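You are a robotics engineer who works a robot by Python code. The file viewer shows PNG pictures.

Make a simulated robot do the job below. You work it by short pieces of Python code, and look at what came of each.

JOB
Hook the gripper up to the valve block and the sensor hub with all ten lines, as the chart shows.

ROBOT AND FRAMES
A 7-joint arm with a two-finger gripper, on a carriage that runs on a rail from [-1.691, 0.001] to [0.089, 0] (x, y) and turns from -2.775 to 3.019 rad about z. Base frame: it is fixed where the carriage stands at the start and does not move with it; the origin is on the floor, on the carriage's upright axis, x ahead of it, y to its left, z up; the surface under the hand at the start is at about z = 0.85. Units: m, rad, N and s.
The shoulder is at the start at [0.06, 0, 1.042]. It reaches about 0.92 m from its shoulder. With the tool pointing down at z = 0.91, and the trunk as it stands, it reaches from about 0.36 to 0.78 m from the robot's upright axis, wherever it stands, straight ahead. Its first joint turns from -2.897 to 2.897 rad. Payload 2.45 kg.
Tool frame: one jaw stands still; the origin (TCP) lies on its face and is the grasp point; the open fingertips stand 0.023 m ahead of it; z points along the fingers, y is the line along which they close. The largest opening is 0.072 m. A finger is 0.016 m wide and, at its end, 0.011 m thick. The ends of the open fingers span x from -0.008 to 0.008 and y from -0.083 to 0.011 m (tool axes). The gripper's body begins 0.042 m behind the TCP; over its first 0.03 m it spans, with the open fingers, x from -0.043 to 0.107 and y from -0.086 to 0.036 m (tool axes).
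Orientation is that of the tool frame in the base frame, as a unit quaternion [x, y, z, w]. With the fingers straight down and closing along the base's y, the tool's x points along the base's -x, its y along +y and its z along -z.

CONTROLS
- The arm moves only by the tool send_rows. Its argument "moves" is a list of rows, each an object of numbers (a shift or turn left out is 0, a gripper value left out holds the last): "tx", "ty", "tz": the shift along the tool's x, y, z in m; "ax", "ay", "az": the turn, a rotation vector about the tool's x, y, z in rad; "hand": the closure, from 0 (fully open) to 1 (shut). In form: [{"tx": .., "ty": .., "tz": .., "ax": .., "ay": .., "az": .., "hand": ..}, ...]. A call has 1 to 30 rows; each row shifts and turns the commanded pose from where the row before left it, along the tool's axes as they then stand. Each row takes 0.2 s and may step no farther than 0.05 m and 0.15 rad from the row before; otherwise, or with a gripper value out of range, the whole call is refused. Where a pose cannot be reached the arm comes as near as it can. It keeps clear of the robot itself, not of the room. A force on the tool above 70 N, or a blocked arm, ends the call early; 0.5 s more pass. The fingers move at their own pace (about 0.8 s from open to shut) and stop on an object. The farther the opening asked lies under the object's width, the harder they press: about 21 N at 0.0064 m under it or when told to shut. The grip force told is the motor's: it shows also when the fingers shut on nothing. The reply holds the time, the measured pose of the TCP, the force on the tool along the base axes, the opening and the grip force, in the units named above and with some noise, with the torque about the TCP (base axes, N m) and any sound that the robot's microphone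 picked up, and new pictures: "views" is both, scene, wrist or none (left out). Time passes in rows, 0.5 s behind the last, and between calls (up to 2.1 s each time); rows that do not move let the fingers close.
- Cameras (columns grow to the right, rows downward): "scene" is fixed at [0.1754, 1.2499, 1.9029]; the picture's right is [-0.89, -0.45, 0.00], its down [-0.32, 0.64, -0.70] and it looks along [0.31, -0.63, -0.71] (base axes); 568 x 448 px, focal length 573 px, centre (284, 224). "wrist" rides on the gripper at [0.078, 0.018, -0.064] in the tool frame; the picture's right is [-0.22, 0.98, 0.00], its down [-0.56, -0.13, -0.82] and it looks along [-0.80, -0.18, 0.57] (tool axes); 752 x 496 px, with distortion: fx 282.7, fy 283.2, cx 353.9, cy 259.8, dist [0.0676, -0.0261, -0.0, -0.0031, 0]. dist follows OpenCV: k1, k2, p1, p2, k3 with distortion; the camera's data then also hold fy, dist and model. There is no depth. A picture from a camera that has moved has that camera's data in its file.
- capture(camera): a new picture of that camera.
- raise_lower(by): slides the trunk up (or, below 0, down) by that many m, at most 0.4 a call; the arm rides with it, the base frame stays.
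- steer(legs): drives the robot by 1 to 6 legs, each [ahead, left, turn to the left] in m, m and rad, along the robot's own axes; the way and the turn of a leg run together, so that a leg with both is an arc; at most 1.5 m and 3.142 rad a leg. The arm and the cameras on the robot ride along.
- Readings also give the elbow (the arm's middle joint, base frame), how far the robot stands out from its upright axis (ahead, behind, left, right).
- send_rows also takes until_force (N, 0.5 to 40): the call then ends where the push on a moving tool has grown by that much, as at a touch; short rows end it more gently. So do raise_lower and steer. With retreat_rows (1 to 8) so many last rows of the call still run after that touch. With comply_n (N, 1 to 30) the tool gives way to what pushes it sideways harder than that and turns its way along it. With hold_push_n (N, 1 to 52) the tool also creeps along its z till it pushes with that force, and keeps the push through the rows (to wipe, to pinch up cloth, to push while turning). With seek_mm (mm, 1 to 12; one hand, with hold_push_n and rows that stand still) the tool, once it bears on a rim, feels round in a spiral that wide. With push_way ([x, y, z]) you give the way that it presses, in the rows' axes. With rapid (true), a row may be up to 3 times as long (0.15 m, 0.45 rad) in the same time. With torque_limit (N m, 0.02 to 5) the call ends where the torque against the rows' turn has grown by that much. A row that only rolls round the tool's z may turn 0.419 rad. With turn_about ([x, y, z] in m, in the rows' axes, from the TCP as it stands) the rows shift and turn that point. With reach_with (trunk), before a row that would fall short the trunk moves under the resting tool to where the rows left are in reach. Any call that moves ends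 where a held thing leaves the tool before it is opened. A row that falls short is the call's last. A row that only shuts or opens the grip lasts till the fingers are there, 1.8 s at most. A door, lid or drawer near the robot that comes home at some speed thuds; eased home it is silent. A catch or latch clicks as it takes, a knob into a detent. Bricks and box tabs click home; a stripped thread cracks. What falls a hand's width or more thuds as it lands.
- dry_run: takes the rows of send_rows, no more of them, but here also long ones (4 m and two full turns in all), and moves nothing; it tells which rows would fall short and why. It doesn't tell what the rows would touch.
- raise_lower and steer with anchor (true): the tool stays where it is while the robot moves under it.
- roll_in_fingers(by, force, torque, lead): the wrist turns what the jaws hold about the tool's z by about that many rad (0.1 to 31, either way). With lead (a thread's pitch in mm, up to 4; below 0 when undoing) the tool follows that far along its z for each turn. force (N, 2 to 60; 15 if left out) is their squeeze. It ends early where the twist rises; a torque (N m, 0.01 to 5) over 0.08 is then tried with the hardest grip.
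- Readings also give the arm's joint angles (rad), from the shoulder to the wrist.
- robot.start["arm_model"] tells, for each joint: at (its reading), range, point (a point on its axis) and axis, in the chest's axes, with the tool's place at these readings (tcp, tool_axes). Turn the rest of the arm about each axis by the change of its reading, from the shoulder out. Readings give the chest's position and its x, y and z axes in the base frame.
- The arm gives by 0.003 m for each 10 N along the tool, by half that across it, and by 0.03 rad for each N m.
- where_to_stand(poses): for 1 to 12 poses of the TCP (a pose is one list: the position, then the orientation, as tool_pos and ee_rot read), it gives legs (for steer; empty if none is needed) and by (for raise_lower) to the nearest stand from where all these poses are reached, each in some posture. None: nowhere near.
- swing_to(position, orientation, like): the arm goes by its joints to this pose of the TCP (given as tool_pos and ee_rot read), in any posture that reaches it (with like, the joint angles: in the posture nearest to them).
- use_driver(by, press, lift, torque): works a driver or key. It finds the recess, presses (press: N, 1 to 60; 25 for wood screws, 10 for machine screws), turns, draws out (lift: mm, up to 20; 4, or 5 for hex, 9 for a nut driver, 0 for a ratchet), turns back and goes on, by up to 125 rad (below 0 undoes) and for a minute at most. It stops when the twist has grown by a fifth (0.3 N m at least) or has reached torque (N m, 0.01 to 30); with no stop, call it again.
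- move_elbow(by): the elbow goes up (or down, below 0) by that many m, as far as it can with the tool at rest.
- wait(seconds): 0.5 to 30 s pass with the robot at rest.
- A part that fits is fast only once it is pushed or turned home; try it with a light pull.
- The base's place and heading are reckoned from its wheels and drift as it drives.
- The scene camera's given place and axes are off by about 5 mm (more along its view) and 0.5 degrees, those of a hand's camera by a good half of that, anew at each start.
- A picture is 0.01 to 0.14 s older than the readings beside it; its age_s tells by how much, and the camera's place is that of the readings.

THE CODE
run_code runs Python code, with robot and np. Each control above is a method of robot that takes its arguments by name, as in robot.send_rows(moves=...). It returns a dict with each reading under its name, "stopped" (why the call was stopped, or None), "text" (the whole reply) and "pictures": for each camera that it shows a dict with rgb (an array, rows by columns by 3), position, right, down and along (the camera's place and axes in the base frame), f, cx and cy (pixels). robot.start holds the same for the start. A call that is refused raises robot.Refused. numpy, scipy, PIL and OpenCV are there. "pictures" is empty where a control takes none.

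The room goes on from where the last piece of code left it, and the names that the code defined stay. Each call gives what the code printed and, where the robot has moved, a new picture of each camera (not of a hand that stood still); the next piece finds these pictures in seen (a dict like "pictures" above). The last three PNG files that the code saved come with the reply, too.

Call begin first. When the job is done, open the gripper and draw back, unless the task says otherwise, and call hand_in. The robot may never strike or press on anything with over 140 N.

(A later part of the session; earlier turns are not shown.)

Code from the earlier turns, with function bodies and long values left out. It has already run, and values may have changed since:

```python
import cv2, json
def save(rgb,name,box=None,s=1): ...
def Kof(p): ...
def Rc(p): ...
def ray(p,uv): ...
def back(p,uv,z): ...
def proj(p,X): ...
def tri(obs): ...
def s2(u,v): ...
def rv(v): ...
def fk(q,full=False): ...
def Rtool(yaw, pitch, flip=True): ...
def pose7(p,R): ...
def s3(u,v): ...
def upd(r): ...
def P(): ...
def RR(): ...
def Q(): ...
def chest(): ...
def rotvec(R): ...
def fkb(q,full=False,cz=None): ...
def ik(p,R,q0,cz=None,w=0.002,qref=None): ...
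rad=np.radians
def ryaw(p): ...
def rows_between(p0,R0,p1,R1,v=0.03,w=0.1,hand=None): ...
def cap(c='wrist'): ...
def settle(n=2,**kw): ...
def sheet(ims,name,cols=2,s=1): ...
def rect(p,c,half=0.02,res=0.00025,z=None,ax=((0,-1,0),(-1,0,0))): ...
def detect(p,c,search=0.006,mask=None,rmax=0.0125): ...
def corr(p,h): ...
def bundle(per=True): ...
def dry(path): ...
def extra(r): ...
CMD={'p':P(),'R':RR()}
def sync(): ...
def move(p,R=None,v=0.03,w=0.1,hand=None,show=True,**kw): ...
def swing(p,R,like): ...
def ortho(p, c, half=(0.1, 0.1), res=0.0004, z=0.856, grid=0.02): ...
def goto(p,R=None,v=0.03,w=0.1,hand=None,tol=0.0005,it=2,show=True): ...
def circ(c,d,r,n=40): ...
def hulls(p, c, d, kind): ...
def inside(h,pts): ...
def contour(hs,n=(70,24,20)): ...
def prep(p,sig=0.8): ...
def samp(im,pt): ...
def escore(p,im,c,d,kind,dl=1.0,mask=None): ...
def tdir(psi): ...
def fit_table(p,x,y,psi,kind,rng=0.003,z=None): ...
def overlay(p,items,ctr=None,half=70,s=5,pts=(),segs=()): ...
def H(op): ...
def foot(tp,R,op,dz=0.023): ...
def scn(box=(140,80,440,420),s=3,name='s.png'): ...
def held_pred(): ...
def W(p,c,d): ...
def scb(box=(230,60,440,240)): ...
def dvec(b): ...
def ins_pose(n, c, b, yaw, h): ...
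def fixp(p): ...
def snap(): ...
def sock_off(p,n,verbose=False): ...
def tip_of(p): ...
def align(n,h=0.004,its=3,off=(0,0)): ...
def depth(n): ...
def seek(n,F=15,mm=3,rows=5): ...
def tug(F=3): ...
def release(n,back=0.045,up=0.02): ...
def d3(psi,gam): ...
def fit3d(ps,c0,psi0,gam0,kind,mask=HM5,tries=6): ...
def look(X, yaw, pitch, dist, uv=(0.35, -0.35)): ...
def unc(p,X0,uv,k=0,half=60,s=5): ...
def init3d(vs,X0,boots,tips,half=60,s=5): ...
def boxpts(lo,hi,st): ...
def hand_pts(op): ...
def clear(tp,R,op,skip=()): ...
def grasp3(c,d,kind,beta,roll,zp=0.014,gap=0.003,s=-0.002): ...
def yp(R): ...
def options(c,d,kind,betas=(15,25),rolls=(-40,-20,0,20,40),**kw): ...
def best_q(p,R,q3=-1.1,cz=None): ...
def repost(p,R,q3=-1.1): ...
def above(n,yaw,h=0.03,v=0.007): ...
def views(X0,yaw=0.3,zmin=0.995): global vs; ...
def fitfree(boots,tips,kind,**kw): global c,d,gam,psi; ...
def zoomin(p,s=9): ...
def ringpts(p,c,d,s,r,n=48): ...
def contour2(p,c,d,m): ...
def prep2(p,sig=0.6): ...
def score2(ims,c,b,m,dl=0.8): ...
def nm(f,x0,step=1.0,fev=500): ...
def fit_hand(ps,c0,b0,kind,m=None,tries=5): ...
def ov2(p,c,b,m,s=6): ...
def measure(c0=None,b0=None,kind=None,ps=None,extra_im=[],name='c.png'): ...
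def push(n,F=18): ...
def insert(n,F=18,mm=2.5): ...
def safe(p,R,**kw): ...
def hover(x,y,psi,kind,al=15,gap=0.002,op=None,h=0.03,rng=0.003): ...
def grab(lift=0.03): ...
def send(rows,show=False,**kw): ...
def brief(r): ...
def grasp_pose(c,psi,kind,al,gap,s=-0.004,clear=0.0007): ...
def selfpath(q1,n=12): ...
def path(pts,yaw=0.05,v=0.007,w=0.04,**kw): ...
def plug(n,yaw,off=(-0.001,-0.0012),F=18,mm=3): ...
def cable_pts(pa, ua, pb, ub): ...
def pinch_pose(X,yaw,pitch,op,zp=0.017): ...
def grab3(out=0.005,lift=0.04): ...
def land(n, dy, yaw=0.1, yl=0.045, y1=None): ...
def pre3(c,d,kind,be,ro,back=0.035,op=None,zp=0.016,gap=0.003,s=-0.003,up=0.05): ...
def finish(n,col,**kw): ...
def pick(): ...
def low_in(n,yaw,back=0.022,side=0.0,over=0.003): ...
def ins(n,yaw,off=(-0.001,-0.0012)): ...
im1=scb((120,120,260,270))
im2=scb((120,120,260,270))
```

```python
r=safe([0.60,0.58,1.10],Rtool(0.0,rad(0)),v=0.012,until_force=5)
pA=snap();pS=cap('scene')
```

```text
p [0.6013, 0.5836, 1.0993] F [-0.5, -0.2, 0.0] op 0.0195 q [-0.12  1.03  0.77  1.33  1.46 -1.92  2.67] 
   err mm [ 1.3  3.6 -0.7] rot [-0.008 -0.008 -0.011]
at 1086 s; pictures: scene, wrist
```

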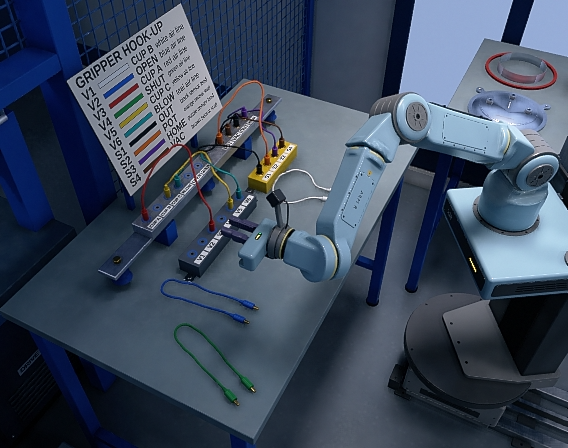

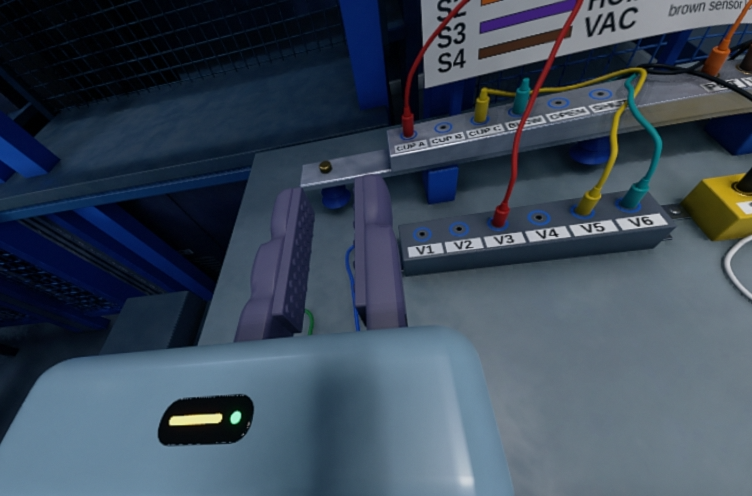

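```python
sc_=np.array([(392,460),(385,420),(355,370),(335,300),(320,235),(295,200),(265,192),(225,215),(185,270),(160,330),(150,380),(152,420)])/3.5+[100,90]-0.5
print(cable_pts(pA,[(502,205),(513,175),(516,140),(528,105),(550,60),(568,25),(582,0)],pS,sc_[:7]).round(3))
print(cable_pts(pA,[(408,110),(407,85),(420,55),(445,22),(467,0)],pS,sc_[6:]).round(3))
r=safe([0.53,0.70,0.99],Rtool(0.5,rad(52)),v=0.012,hand=H(0.05),until_force=5)
pb=snap()
f=fit_table(pb,0.495,0.755,0.0,'a',rng=0.008);print(f)
save(ortho(pb,(0.59,0.71),(0.16,0.16),0.0004),'a.png')
```

```text
[[0.779 0.445 0.904]
 [0.789 0.439 0.939]
 [0.805 0.438 0.971]
 [0.817 0.43  0.999]
 [0.835 0.414 1.026]
 [0.847 0.402 1.045]
 [0.884 0.376 1.048]]
[[0.903 0.537 0.972]
 [0.897 0.537 1.004]
 [0.896 0.522 1.032]
 [0.894 0.497 1.055]
 [0.892 0.478 1.068]]
p [0.5305, 0.7039, 0.9889] F [0.7, 0.0, 0.4] op 0.0496 q [-0.17  1.28  1.19  0.89  1.83 -1.43  1.62] 
   err mm [ 0.5  3.9 -1.1] rot [-0.011 -0.017 -0.003]
(array([0.4939, 0.757 , 0.8565]), np.float64(-0.39960653989946804), np.float64(6.264160633087158))
at 1093 s; pictures: scene, wrist, a.png
```

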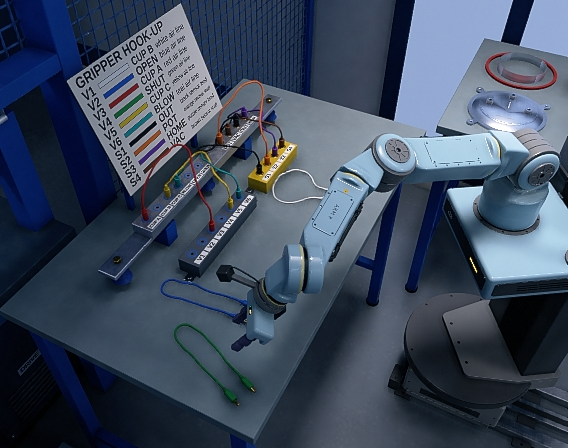

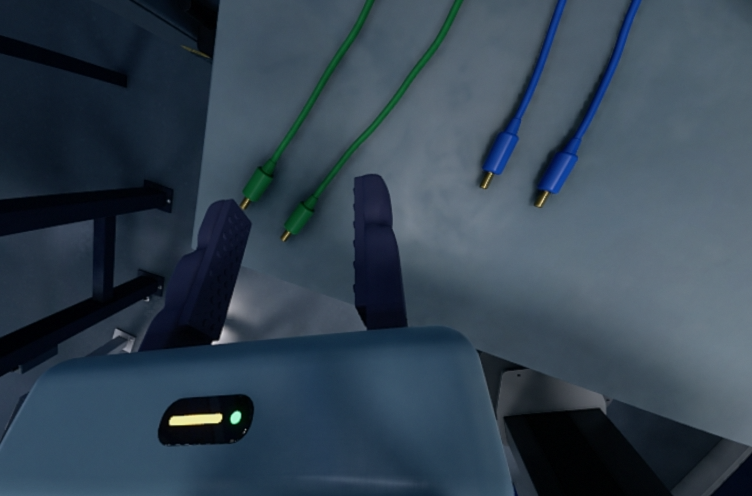

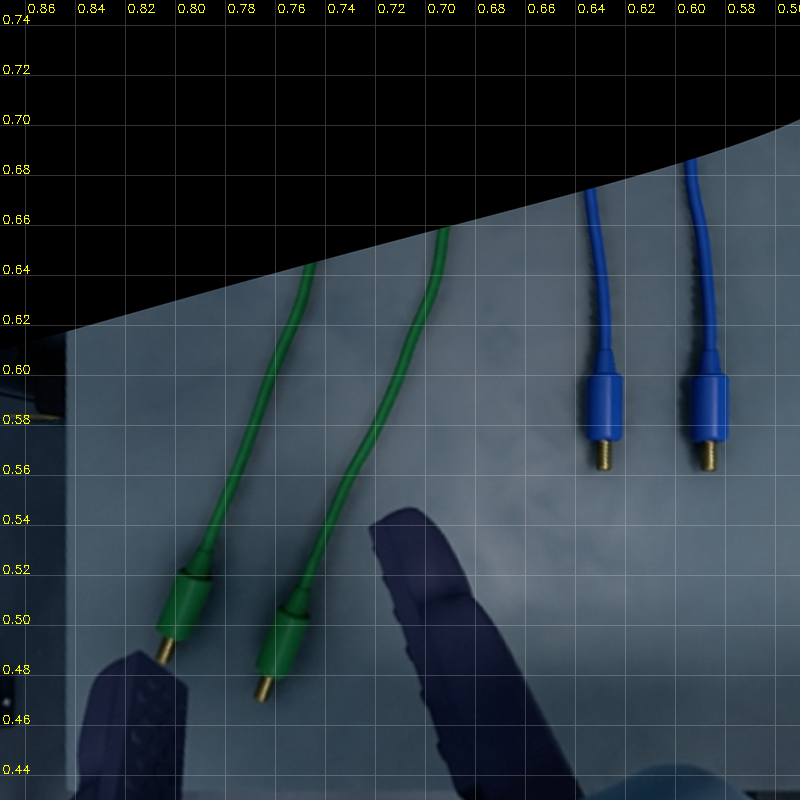

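```python
Xp=np.array([0.529,0.7445,0.853])
for yw in (0.25,0.3,0.4):
    tp,R=pinch_pose(Xp,yw,50,0.032,0.017)
    pts=hand_pts(0.032);print(yw,tp.round(4),{k:round((v@R.T+tp)[:,2].min()-0.85,4) for k,v in pts.items()},dry([(tp+[0,0,0.04],R),(tp,R)]))
```

```text
0.25 [0.5224 0.7263 0.866 ] {'fix': np.float64(-0.0072), 'mov': np.float64(-0.0072), 'slab': np.float64(0.0341), 'box': np.float64(0.0343), 'cam': np.float64(0.098), 'wrist': np.float64(0.0516)} every row is in reach
0.3 [0.5233 0.726  0.866 ] {'fix': np.float64(-0.0072), 'mov': np.float64(-0.0072), 'slab': np.float64(0.0341), 'box': np.float64(0.0343), 'cam': np.float64(0.098), 'wrist': np.float64(0.0516)} every row is in reach
0.4 [0.5252 0.7255 0.866 ] {'fix': np.float64(-0.0072), 'mov': np.float64(-0.0072), 'slab': np.float64(0.0341), 'box': np.float64(0.0343), 'cam': np.float64(0.098), 'wrist': np.float64(0.0516)} every row is in reach
at 1093 s; pictures: scene, wrist
```

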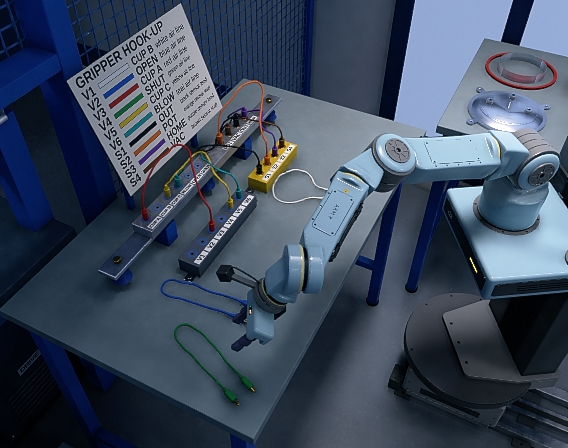

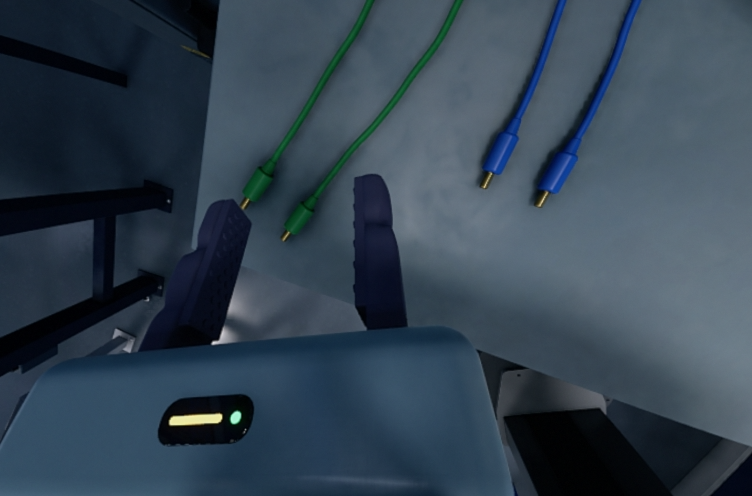

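```python
def corner_pose(xy,yaw,pitch,op,z=0.850):
    R=Rtool(yaw,rad(pitch));cx=-0.008 if pitch<90 else 0.008
    return np.array([xy[0],xy[1],z])-R@np.array([cx,-op/2,0.023]),R
op=0.028
tp,R=corner_pose((0.528,0.745),0.25,52,op)
print(tp,dry([(tp+[0,0,0.04],R),(tp,R)]))
move(tp+[0,0,0.05],R,hand=H(op),v=0.012,show=False);goto(tp+[0,0,0.02],R,v=0.008,it=1)
p=snap()
save(overlay(p,[],ctr=proj(p,np.array([0.528,0.745,0.853])),segs=foot(tp,R,op),half=90,s=4,pts=[np.array([0.528,0.745,0.853])]),'a.png')
```

```text
[0.5239 0.7295 0.873 ] every row is in reach
p [0.5236, 0.7286, 0.8932] F [0.7, 0.5, 0.4] op 0.0275 q [-0.38  1.47  1.08  0.54  1.81 -1.44  1.77] 
   err mm [-0.3 -0.9  0.2] rot [ 0.    -0.    -0.004]
at 1097 s; pictures: scene, wrist, a.png
```

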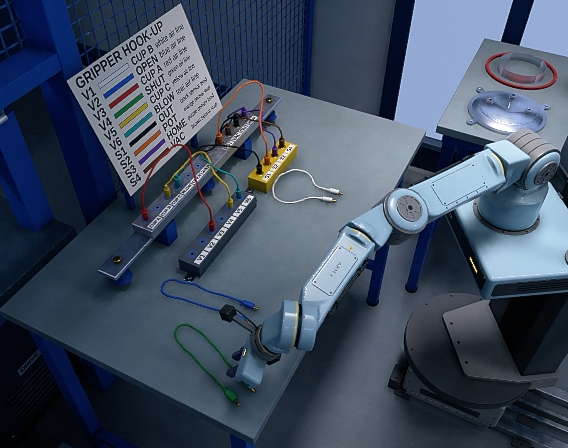

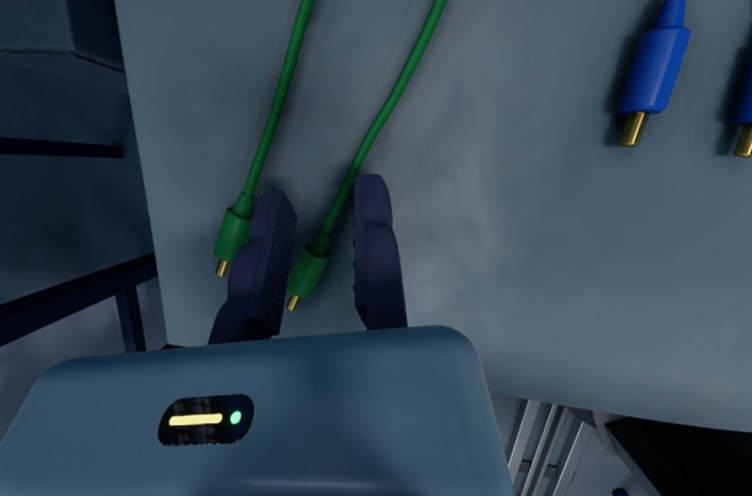

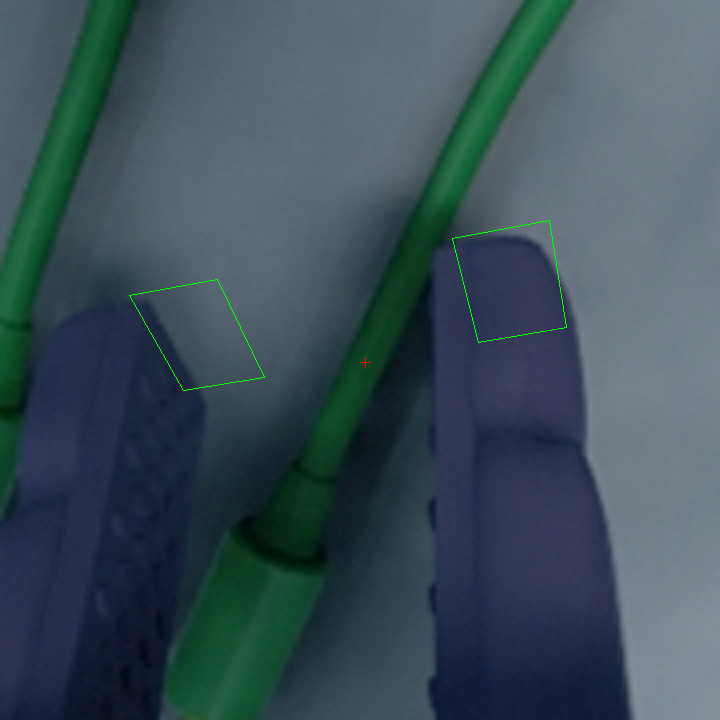

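```python
r=move(tp+[0,0,-0.004],R,v=0.003,until_force=2.5)
print('dz',(P()-tp).round(4))
r=send([dict(hand=1.0)]);brief(r)
p1=snap()
r=move(CMD['p']+[0,0,0.012],v=0.004)
sheet([p1['rgb'][120:340,240:460]],'a.png',cols=1)
```

```text
>> stopped in row 9: force guard
p [0.5252, 0.73, 0.874] F [0.1, -0.7, 1.1] op 0.0275 q [-0.39  1.5   1.07  0.5   1.8  -1.41  1.76] STOPPED
   err mm [1.3 0.5 5. ] rot [ 0.    -0.    -0.004]
dz [0.0013 0.0005 0.001 ]
p [0.5251, 0.73, 0.874] F [-0.4, -0.7, -0.1] op 0.0036 q [-0.39  1.5   1.07  0.5   1.8  -1.41  1.76] 
p [0.5256, 0.7306, 0.885] F [-0.3, -0.4, 0.2] op 0.0036 q [-0.39  1.48  1.07  0.51  1.81 -1.43  1.76] 
   err mm [ 0.4  0.6 -1. ] rot [0. 0. 0.]
at 1101 s; pictures: scene, wrist, a.png
```

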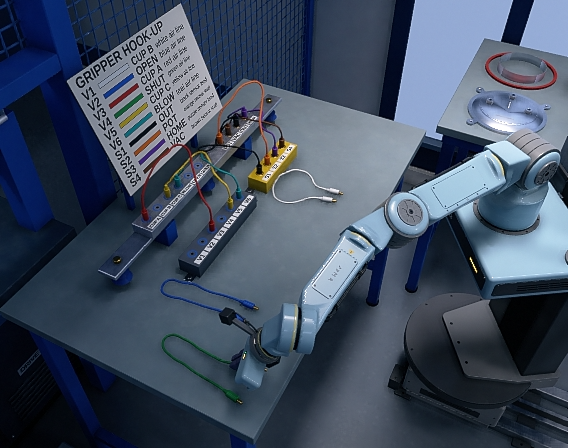

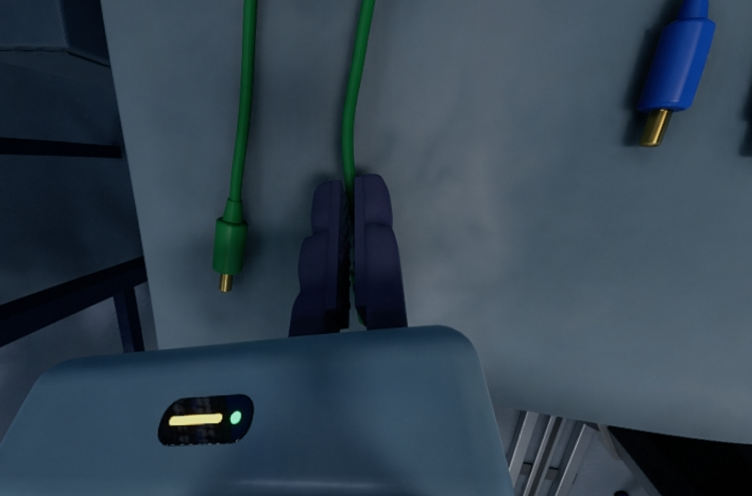

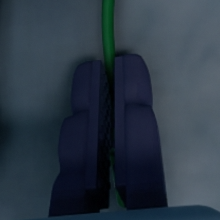

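```python
t1,R1=corner_pose((0.522,0.67),0.55,52,0.004,z=0.858);safe(t1,R1,v=0.006,w=0.03,until_force=4)
t2,R2=corner_pose((0.518,0.60),0.85,55,0.004,z=0.858);safe(t2,R2,v=0.006,w=0.03,until_force=4)
```

```text
p [0.5154, 0.6642, 0.8794] F [-0.3, 0.4, -0.1] op 0.0036 q [-0.06  1.31  1.04  1.25  1.62 -1.21  1.86] 
   err mm [-0.9  0.  -1.6] rot [-0.002 -0.001  0.004]
p [0.5145, 0.5933, 0.8817] F [-1.3, -0.2, 0.5] op 0.0036 q [ 0.2   1.27  1.13  1.57  1.53 -1.04  1.61] 
   err mm [-0.6 -0.4  0.3] rot [ 0.003 -0.     0.006]
at 1108 s; pictures: scene, wrist
```

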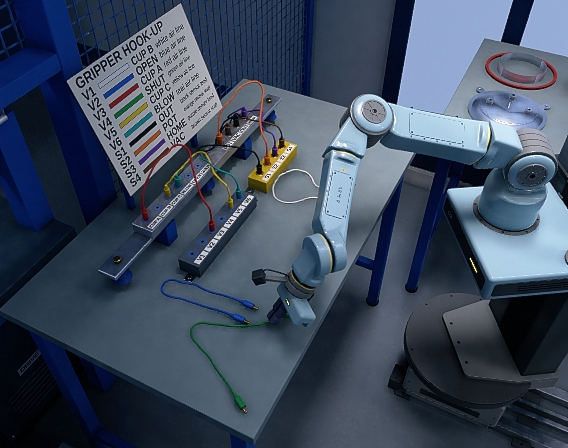

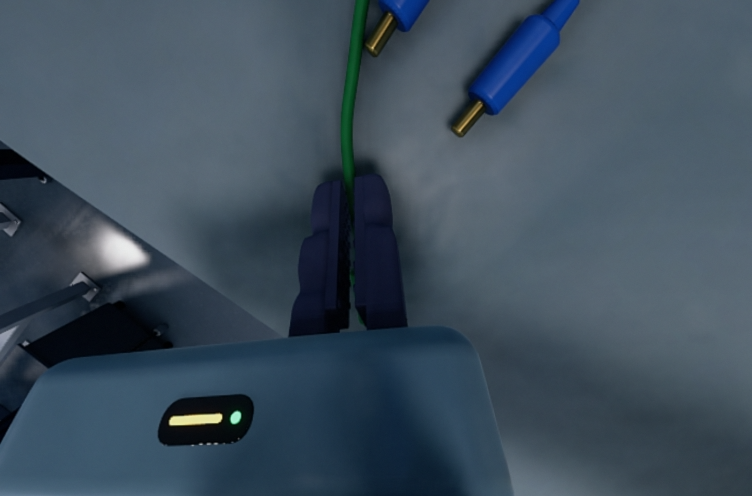

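```python
t1,R1=corner_pose((0.51,0.52),1.15,58,0.004,z=0.865);safe(t1,R1,v=0.006,w=0.03,until_force=4)
i1=scb((150,250,330,430))
t2,R2=corner_pose((0.52,0.44),1.15,60,0.004,z=0.865);safe(t2,R2,v=0.006,w=0.03,until_force=4)
i2=scb((150,250,330,430))
sheet([cv2.resize(i,None,fx=2.5,fy=2.5,interpolation=cv2.INTER_CUBIC) for i in (i1,i2)],'a.png',cols=2)
```

```text
p [0.5084, 0.5137, 0.888] F [-0.7, 0.2, -0.3] op 0.0036 q [ 0.44  1.24  1.21  1.81  1.56 -0.9   1.24] 
   err mm [-1.2 -0.6 -0.7] rot [0.002 0.003 0.012]
p [0.5187, 0.4347, 0.8886] F [-0.3, 0.3, -0.2] op 0.0036 q [ 0.62  1.2   1.23  1.98  1.56 -0.88  1.21] 
   err mm [-1.3 -0.3 -0.3] rot [-0.     0.001  0.01 ]
at 1116 s; pictures: scene, wrist, a.png
```

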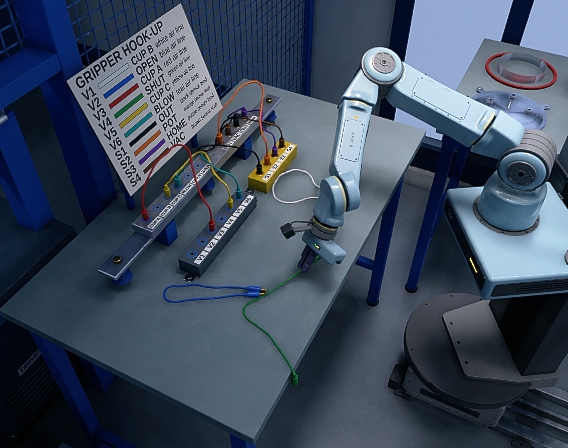

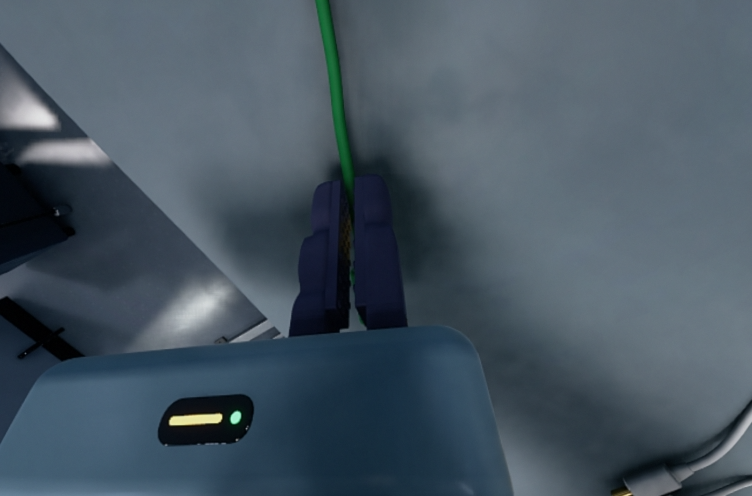

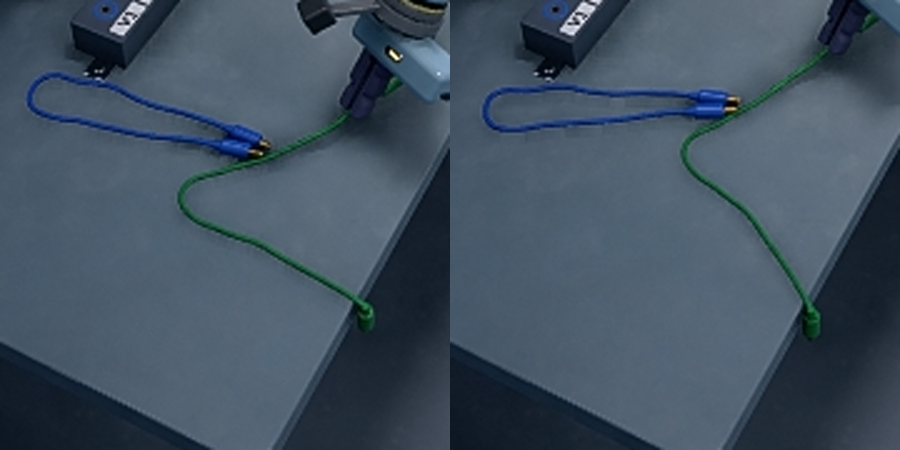

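```python
ims=[]
safe([0.53,0.42,1.0],Rtool(1.15,rad(60)),v=0.008,until_force=4);ims.append(scb((200,150,400,420)))
safe([0.57,0.38,1.10],Rtool(0.9,rad(58)),v=0.008,w=0.03,until_force=4);ims.append(scb((200,150,400,420)))
sheet([cv2.resize(i,None,fx=2.5,fy=2.5,interpolation=cv2.INTER_CUBIC) for i in ims],'a.png',cols=2)
```

```text
p [0.5272, 0.42, 0.9992] F [0.2, -0.4, -0.5] op 0.0036 q [ 0.72  1.02  1.37  1.95  1.92 -0.91  0.97] 
   err mm [-2.8  0.  -0.8] rot [-0.003  0.002  0.009]
p [0.5668, 0.3785, 1.0978] F [0.7, -0.1, -0.4] op 0.0036 q [ 0.85  0.84  1.47  1.86  2.16 -1.    1.01] 
   err mm [-3.2 -1.5 -2.2] rot [ 0.001 -0.001  0.007]
at 1127 s; pictures: scene, wrist, a.png
```

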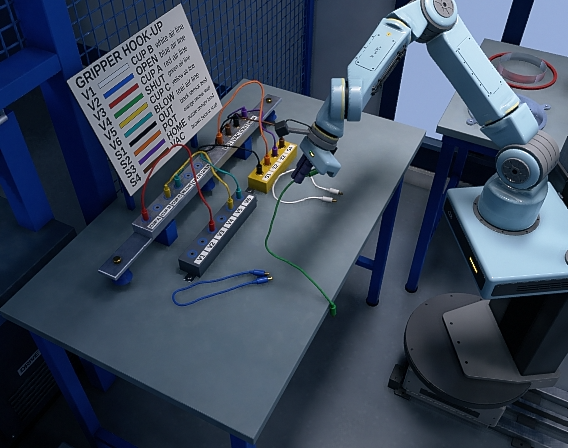

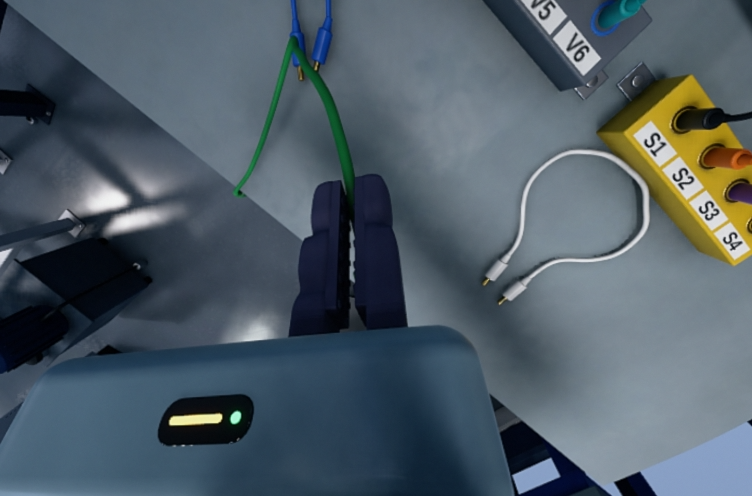

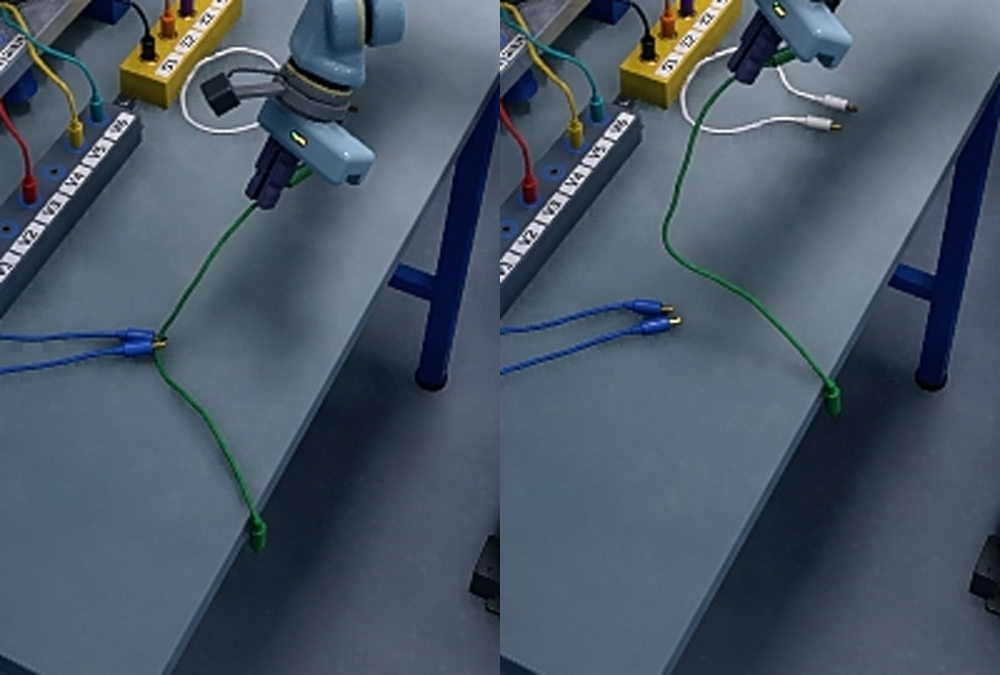

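```python
ims=[]
safe([0.57,0.39,1.19],Rtool(0.6,rad(55)),v=0.006,w=0.03,until_force=4);ims.append(scb((200,80,400,350)))
safe([0.56,0.36,1.25],Rtool(0.2,rad(52)),v=0.006,w=0.03,until_force=4);robot.wait(seconds=1.5);ims.append(scb((200,80,400,350)))
sheet([cv2.resize(i,None,fx=2.5,fy=2.5,interpolation=cv2.INTER_CUBIC) for i in ims],'a.png',cols=2)
```

```text
p [0.5693, 0.3881, 1.1887] F [-0.1, 0.3, -1.3] op 0.0036 q [ 0.8   0.64  1.44  1.7   2.32 -1.13  1.23] 
   err mm [-0.7 -1.9 -1.3] rot [ 0.007 -0.005  0.004]
p [0.5585, 0.3578, 1.2483] F [-0.3, 0.8, -0.2] op 0.0036 q [ 0.76  0.41  1.3   1.64  2.48 -1.27  1.55] 
   err mm [-1.5 -2.2 -1.7] rot [ 0.007 -0.007  0.01 ]
at 1137 s; pictures: scene, wrist, a.png
```

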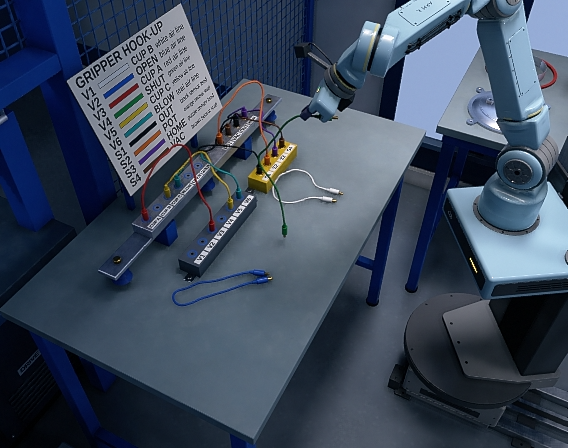

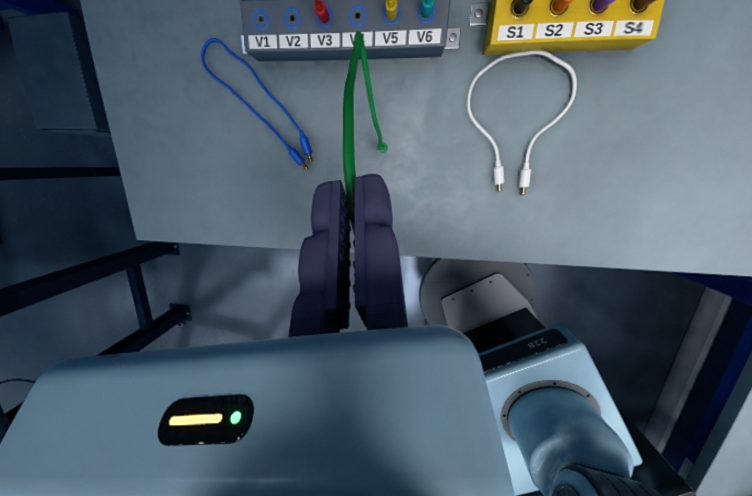

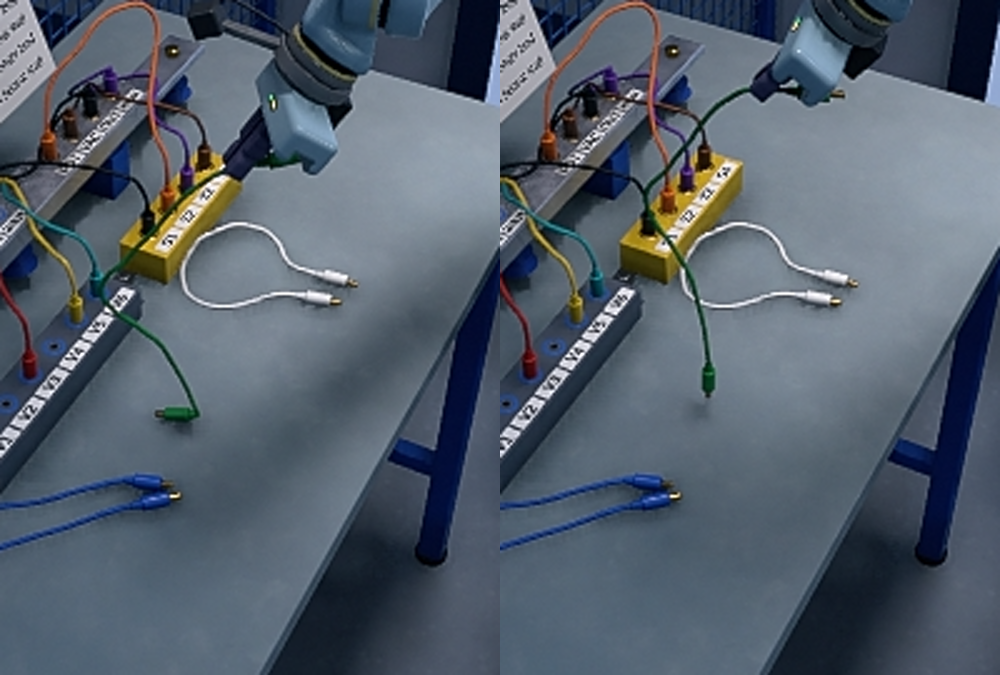

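```python
ims=[]
ok=path([([0.53,0.42,1.25],52,0.2),([0.535,0.41,1.18],52,0.15),([0.535,0.37,1.07],54,0.15)],until_force=4);ims.append(scb((200,120,400,350)))
if ok:
    ok=path([([0.53,0.335,0.96],55,0.15)],until_force=4);ims.append(scb((200,120,400,350)))
sheet([cv2.resize(i,None,fx=2.5,fy=2.5,interpolation=cv2.INTER_CUBIC) for i in ims],'a.png',cols=2)
```

```text
p [0.5319, 0.3686, 1.0676] F [0.3, 0.5, 0.2] op 0.0036 q [ 0.53  0.55  1.05  2.    2.03 -1.06  2.06] 
p [0.5268, 0.3349, 0.957] F [0.0, -0.6, -0.5] op 0.0036 q [ 0.5   0.72  0.93  2.18  1.64 -1.03  2.41]
at 1157 s; pictures: scene, wrist, a.png
```

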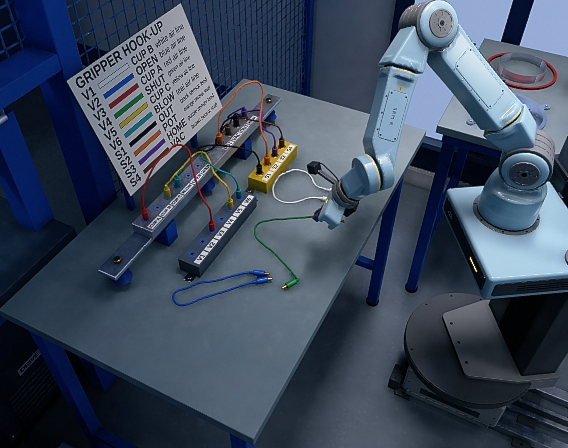

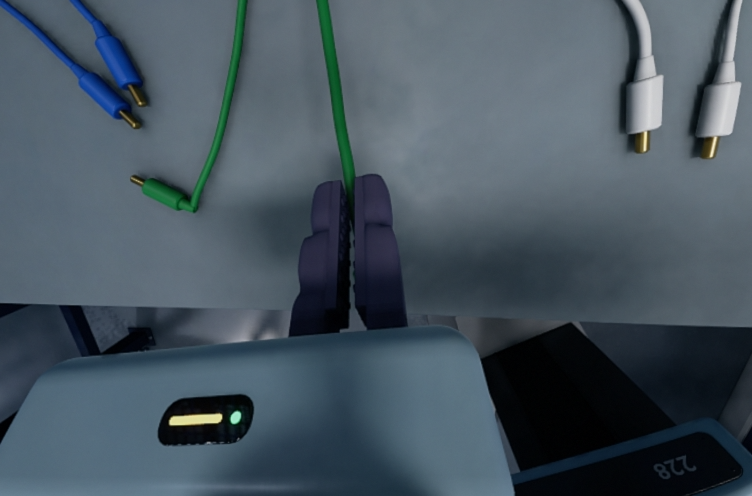

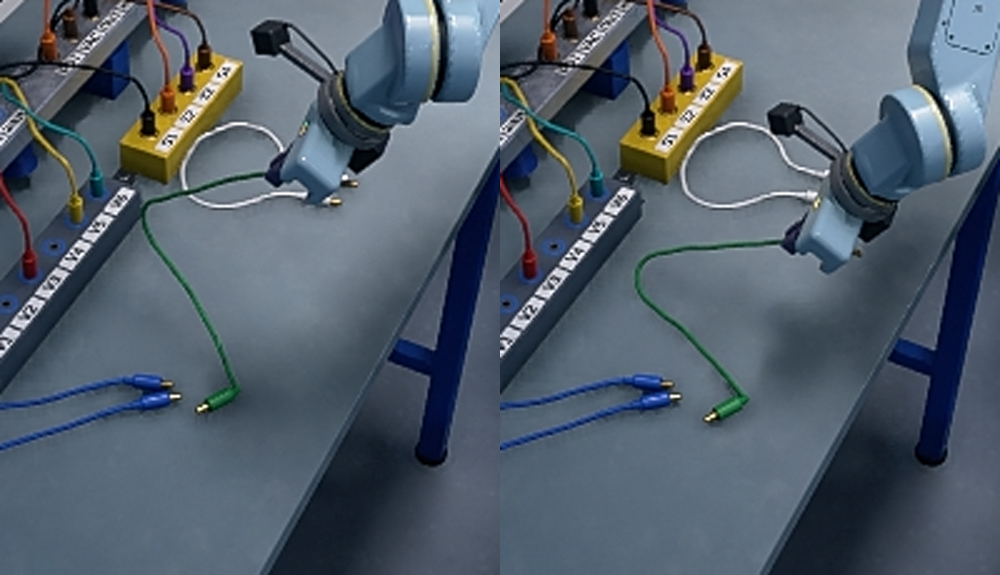

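```python
t2,R2=corner_pose((0.545,0.36),0.15,55,0.004,z=0.853)
move(t2+[0,0,0.02],R2,v=0.007,until_force=4,show=False);move(t2,R2,v=0.003,until_force=2.5)
send([dict(hand=H(0.024))]);move(CMD['p']+CMD['R'][:,1]*0.008,show=False)
move(CMD['p']+[0,0,0.04],v=0.008,show=False)
safe([0.58,0.35,0.98],Rtool(0.1,rad(56)),hand=H(0.05),v=0.015);pb=snap()
save(ortho(pb,(0.59,0.43),(0.15,0.17),0.0004),'a.png')
```

```text
p [0.5354, 0.3574, 0.8744] F [0.4, -0.1, -0.1] op 0.0036 q [ 0.39  0.93  0.83  2.13  1.48 -1.12  2.59] 
   err mm [-3.3  0.4 -2. ] rot [ 0.002 -0.002  0.01 ]
p [0.577, 0.3487, 0.9775] F [1.4, -0.5, -0.4] op 0.0495 q [ 0.51  0.74  0.92  2.    1.81 -1.01  2.19] 
   err mm [-3.  -1.3 -2.5] rot [ 0.    -0.006  0.01 ]
at 1167 s; pictures: scene, wrist, a.png
```

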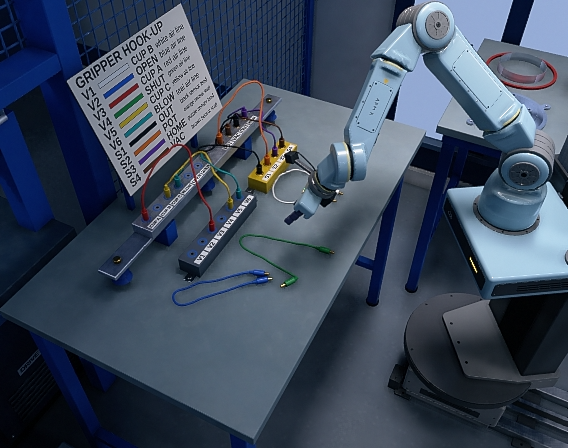

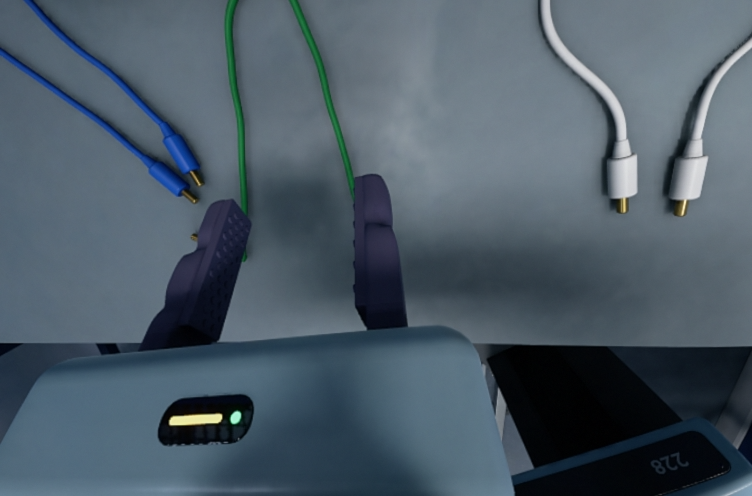

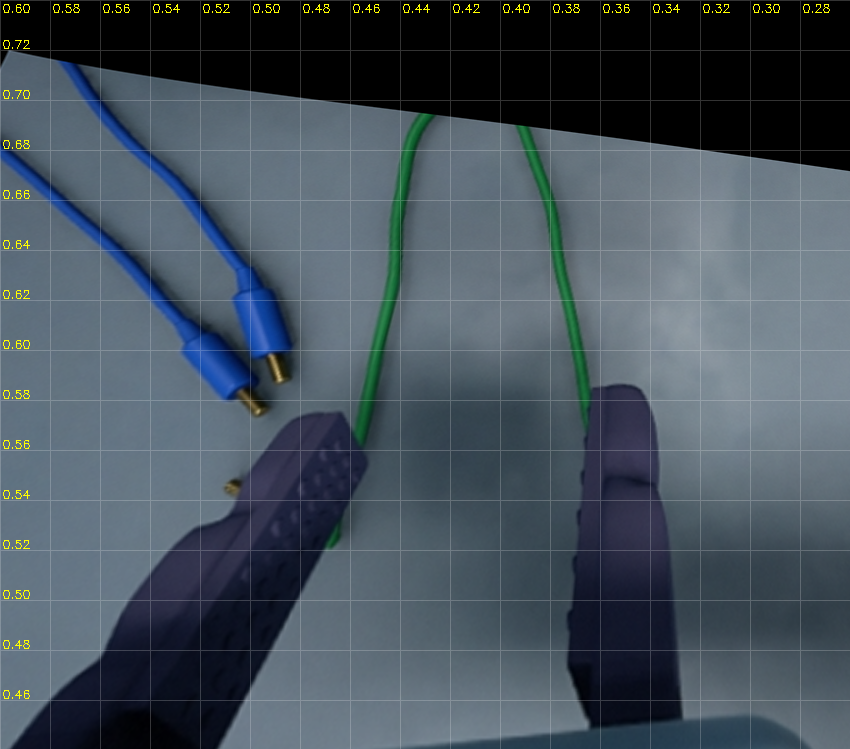

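```python
safe([0.56,0.31,0.98],Rtool(0.1,rad(56)),v=0.015);pb=snap()
f=fit_table(pb,0.508,0.353,0.15,'a',rng=0.008);print(f)
save(ortho(pb,(0.53,0.37),(0.07,0.07),0.0003),'b.png')
if f[2]>4: hover(f[0][0],f[0][1],f[1],'a',al=16)
```

```text
p [0.5569, 0.3096, 0.9772] F [-0.3, 0.0, -0.5] op 0.0495 q [ 0.6   0.68  0.94  2.14  1.73 -0.96  2.26] 
   err mm [-3.1 -0.4 -2.8] rot [ 0.004 -0.004  0.009]
(array([0.5032, 0.3579, 0.8565]), np.float64(0.08832687042876147), np.float64(6.86529541015625))
fit [0.5038 0.3571 0.8565] 4.9 score 7.09 shift [ 0.6 -0.8] q [ 0.625  1.08   1.096  1.758  2.719 -1.344  1.623]
at 1172 s; pictures: scene, wrist, b.png, a.png
```

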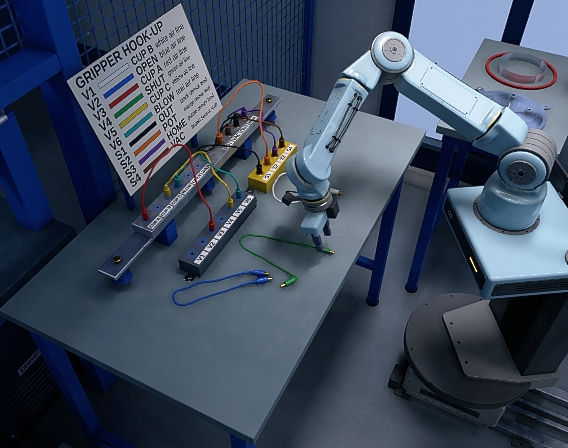

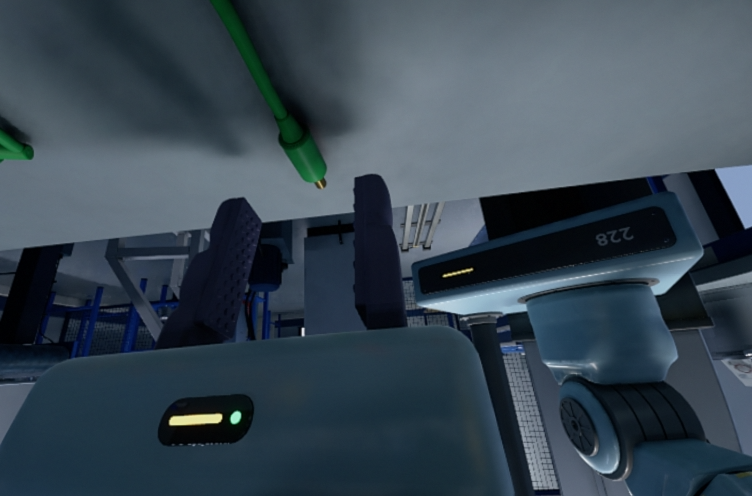

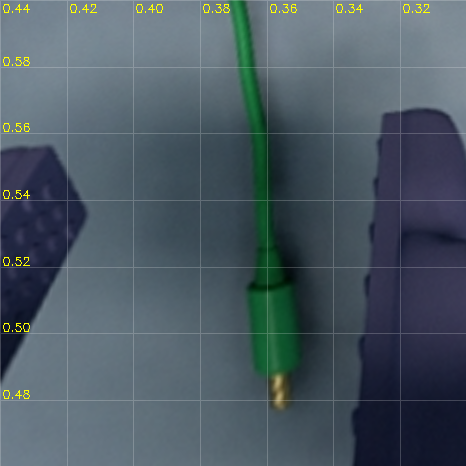

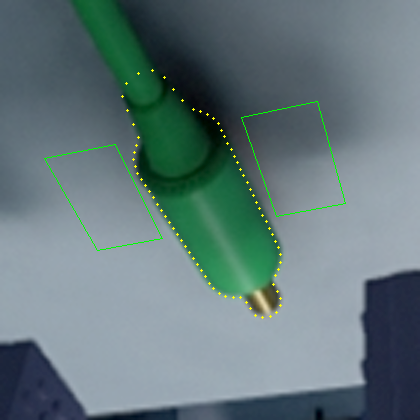

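```python
if pick():
    ok=path([([0.51,0.36,1.0],90),([0.52,0.37,1.13],74),([0.53,0.39,1.26],62),([0.555,0.40,1.26],60)],yaw=0.1,v=0.012,w=0.06)
    robot.wait(seconds=2);p0=snap();s0=cap('scene')
```

```text
>> stopped in row 8: force guard
touch dz mm -0.5 xy err [ 0.9 -0.9]
opening 0.0127 21.4
in hand [-4.8 -5.7 18. ] 15.7 score 4.91 prior [-2.6 -5.2 18.7] 16.0 tip [-28.9  -5.7  24.8]
p [0.5546, 0.4002, 1.2597] F [-0.3, -0.5, -0.5] op 0.0127 q [ 0.48  0.51  1.17  1.39  2.66 -1.59  1.68]
at 1190 s; pictures: scene, wrist, c.png
```

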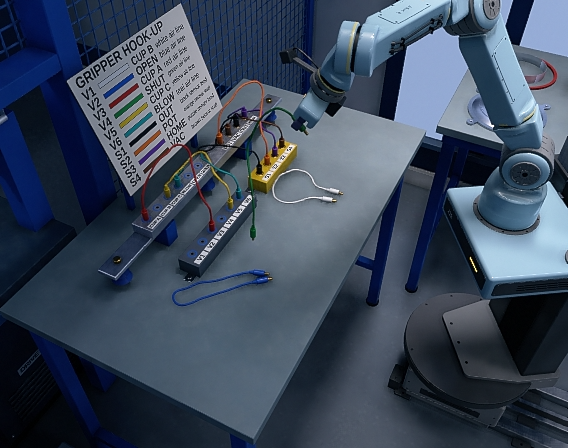

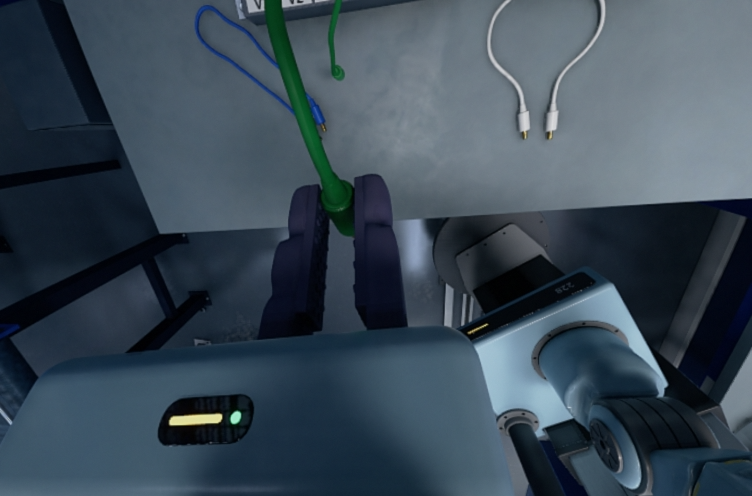

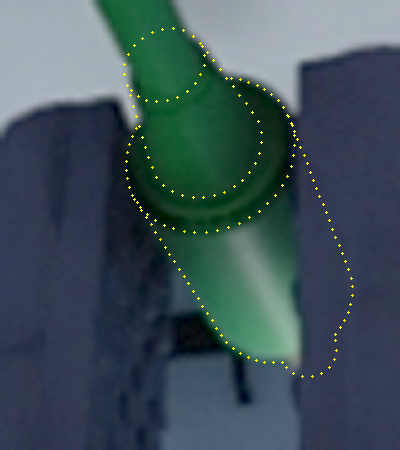

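```python
X,e=tri([(p0,np.array([338,72.])),(s0,np.array([253,233.]))]);print(X,e,X-P())
save(s0['rgb'],'a.png',(180,70,350,280),4)
```

```text
[0.6562 0.4482 0.9195] [array([-1.4, -3.3]), array([1.5, 0.3])] [ 0.1016  0.048  -0.3402]
at 1190 s; pictures: a.png
```

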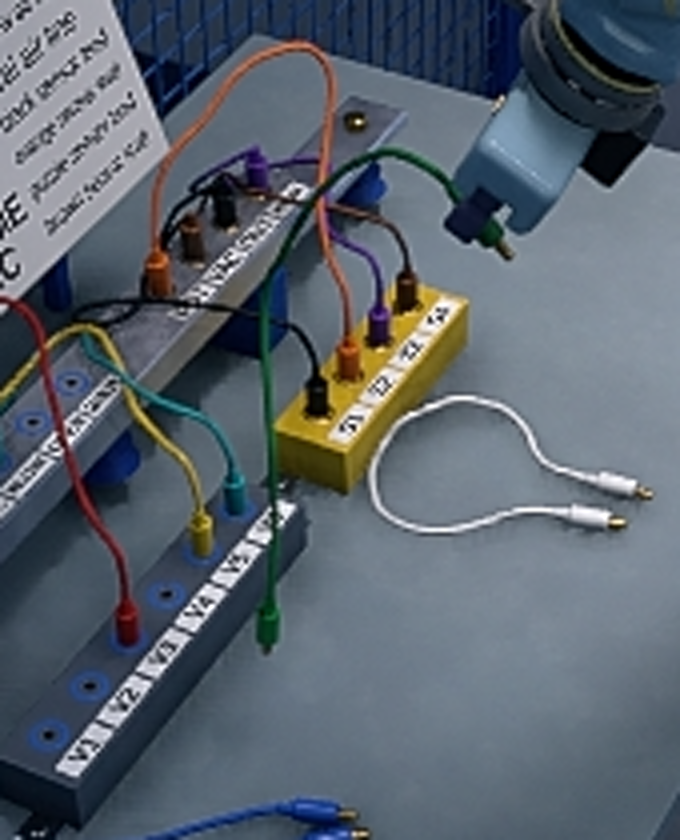

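```python
ok=land('V4',0.048,yaw=0.1,yl=0.04)
measure(ps=[p0])
save(cap('scene')['rgb'],'a.png',(130,110,320,300),4)
```

```text
p [0.743, 0.399, 1.0356] F [-1.1, 0.5, -1.1] op 0.0127 q [ 0.38  0.94  0.77  1.63  1.14 -1.31  2.54] 
in hand [-3.3 -5.1 16.9] 17.3 score 5.73 prior [-4.8 -5.7 18. ] 15.7 tip [-27.2  -5.1  24.4]
at 1204 s; pictures: scene, wrist, c.png, a.png
```

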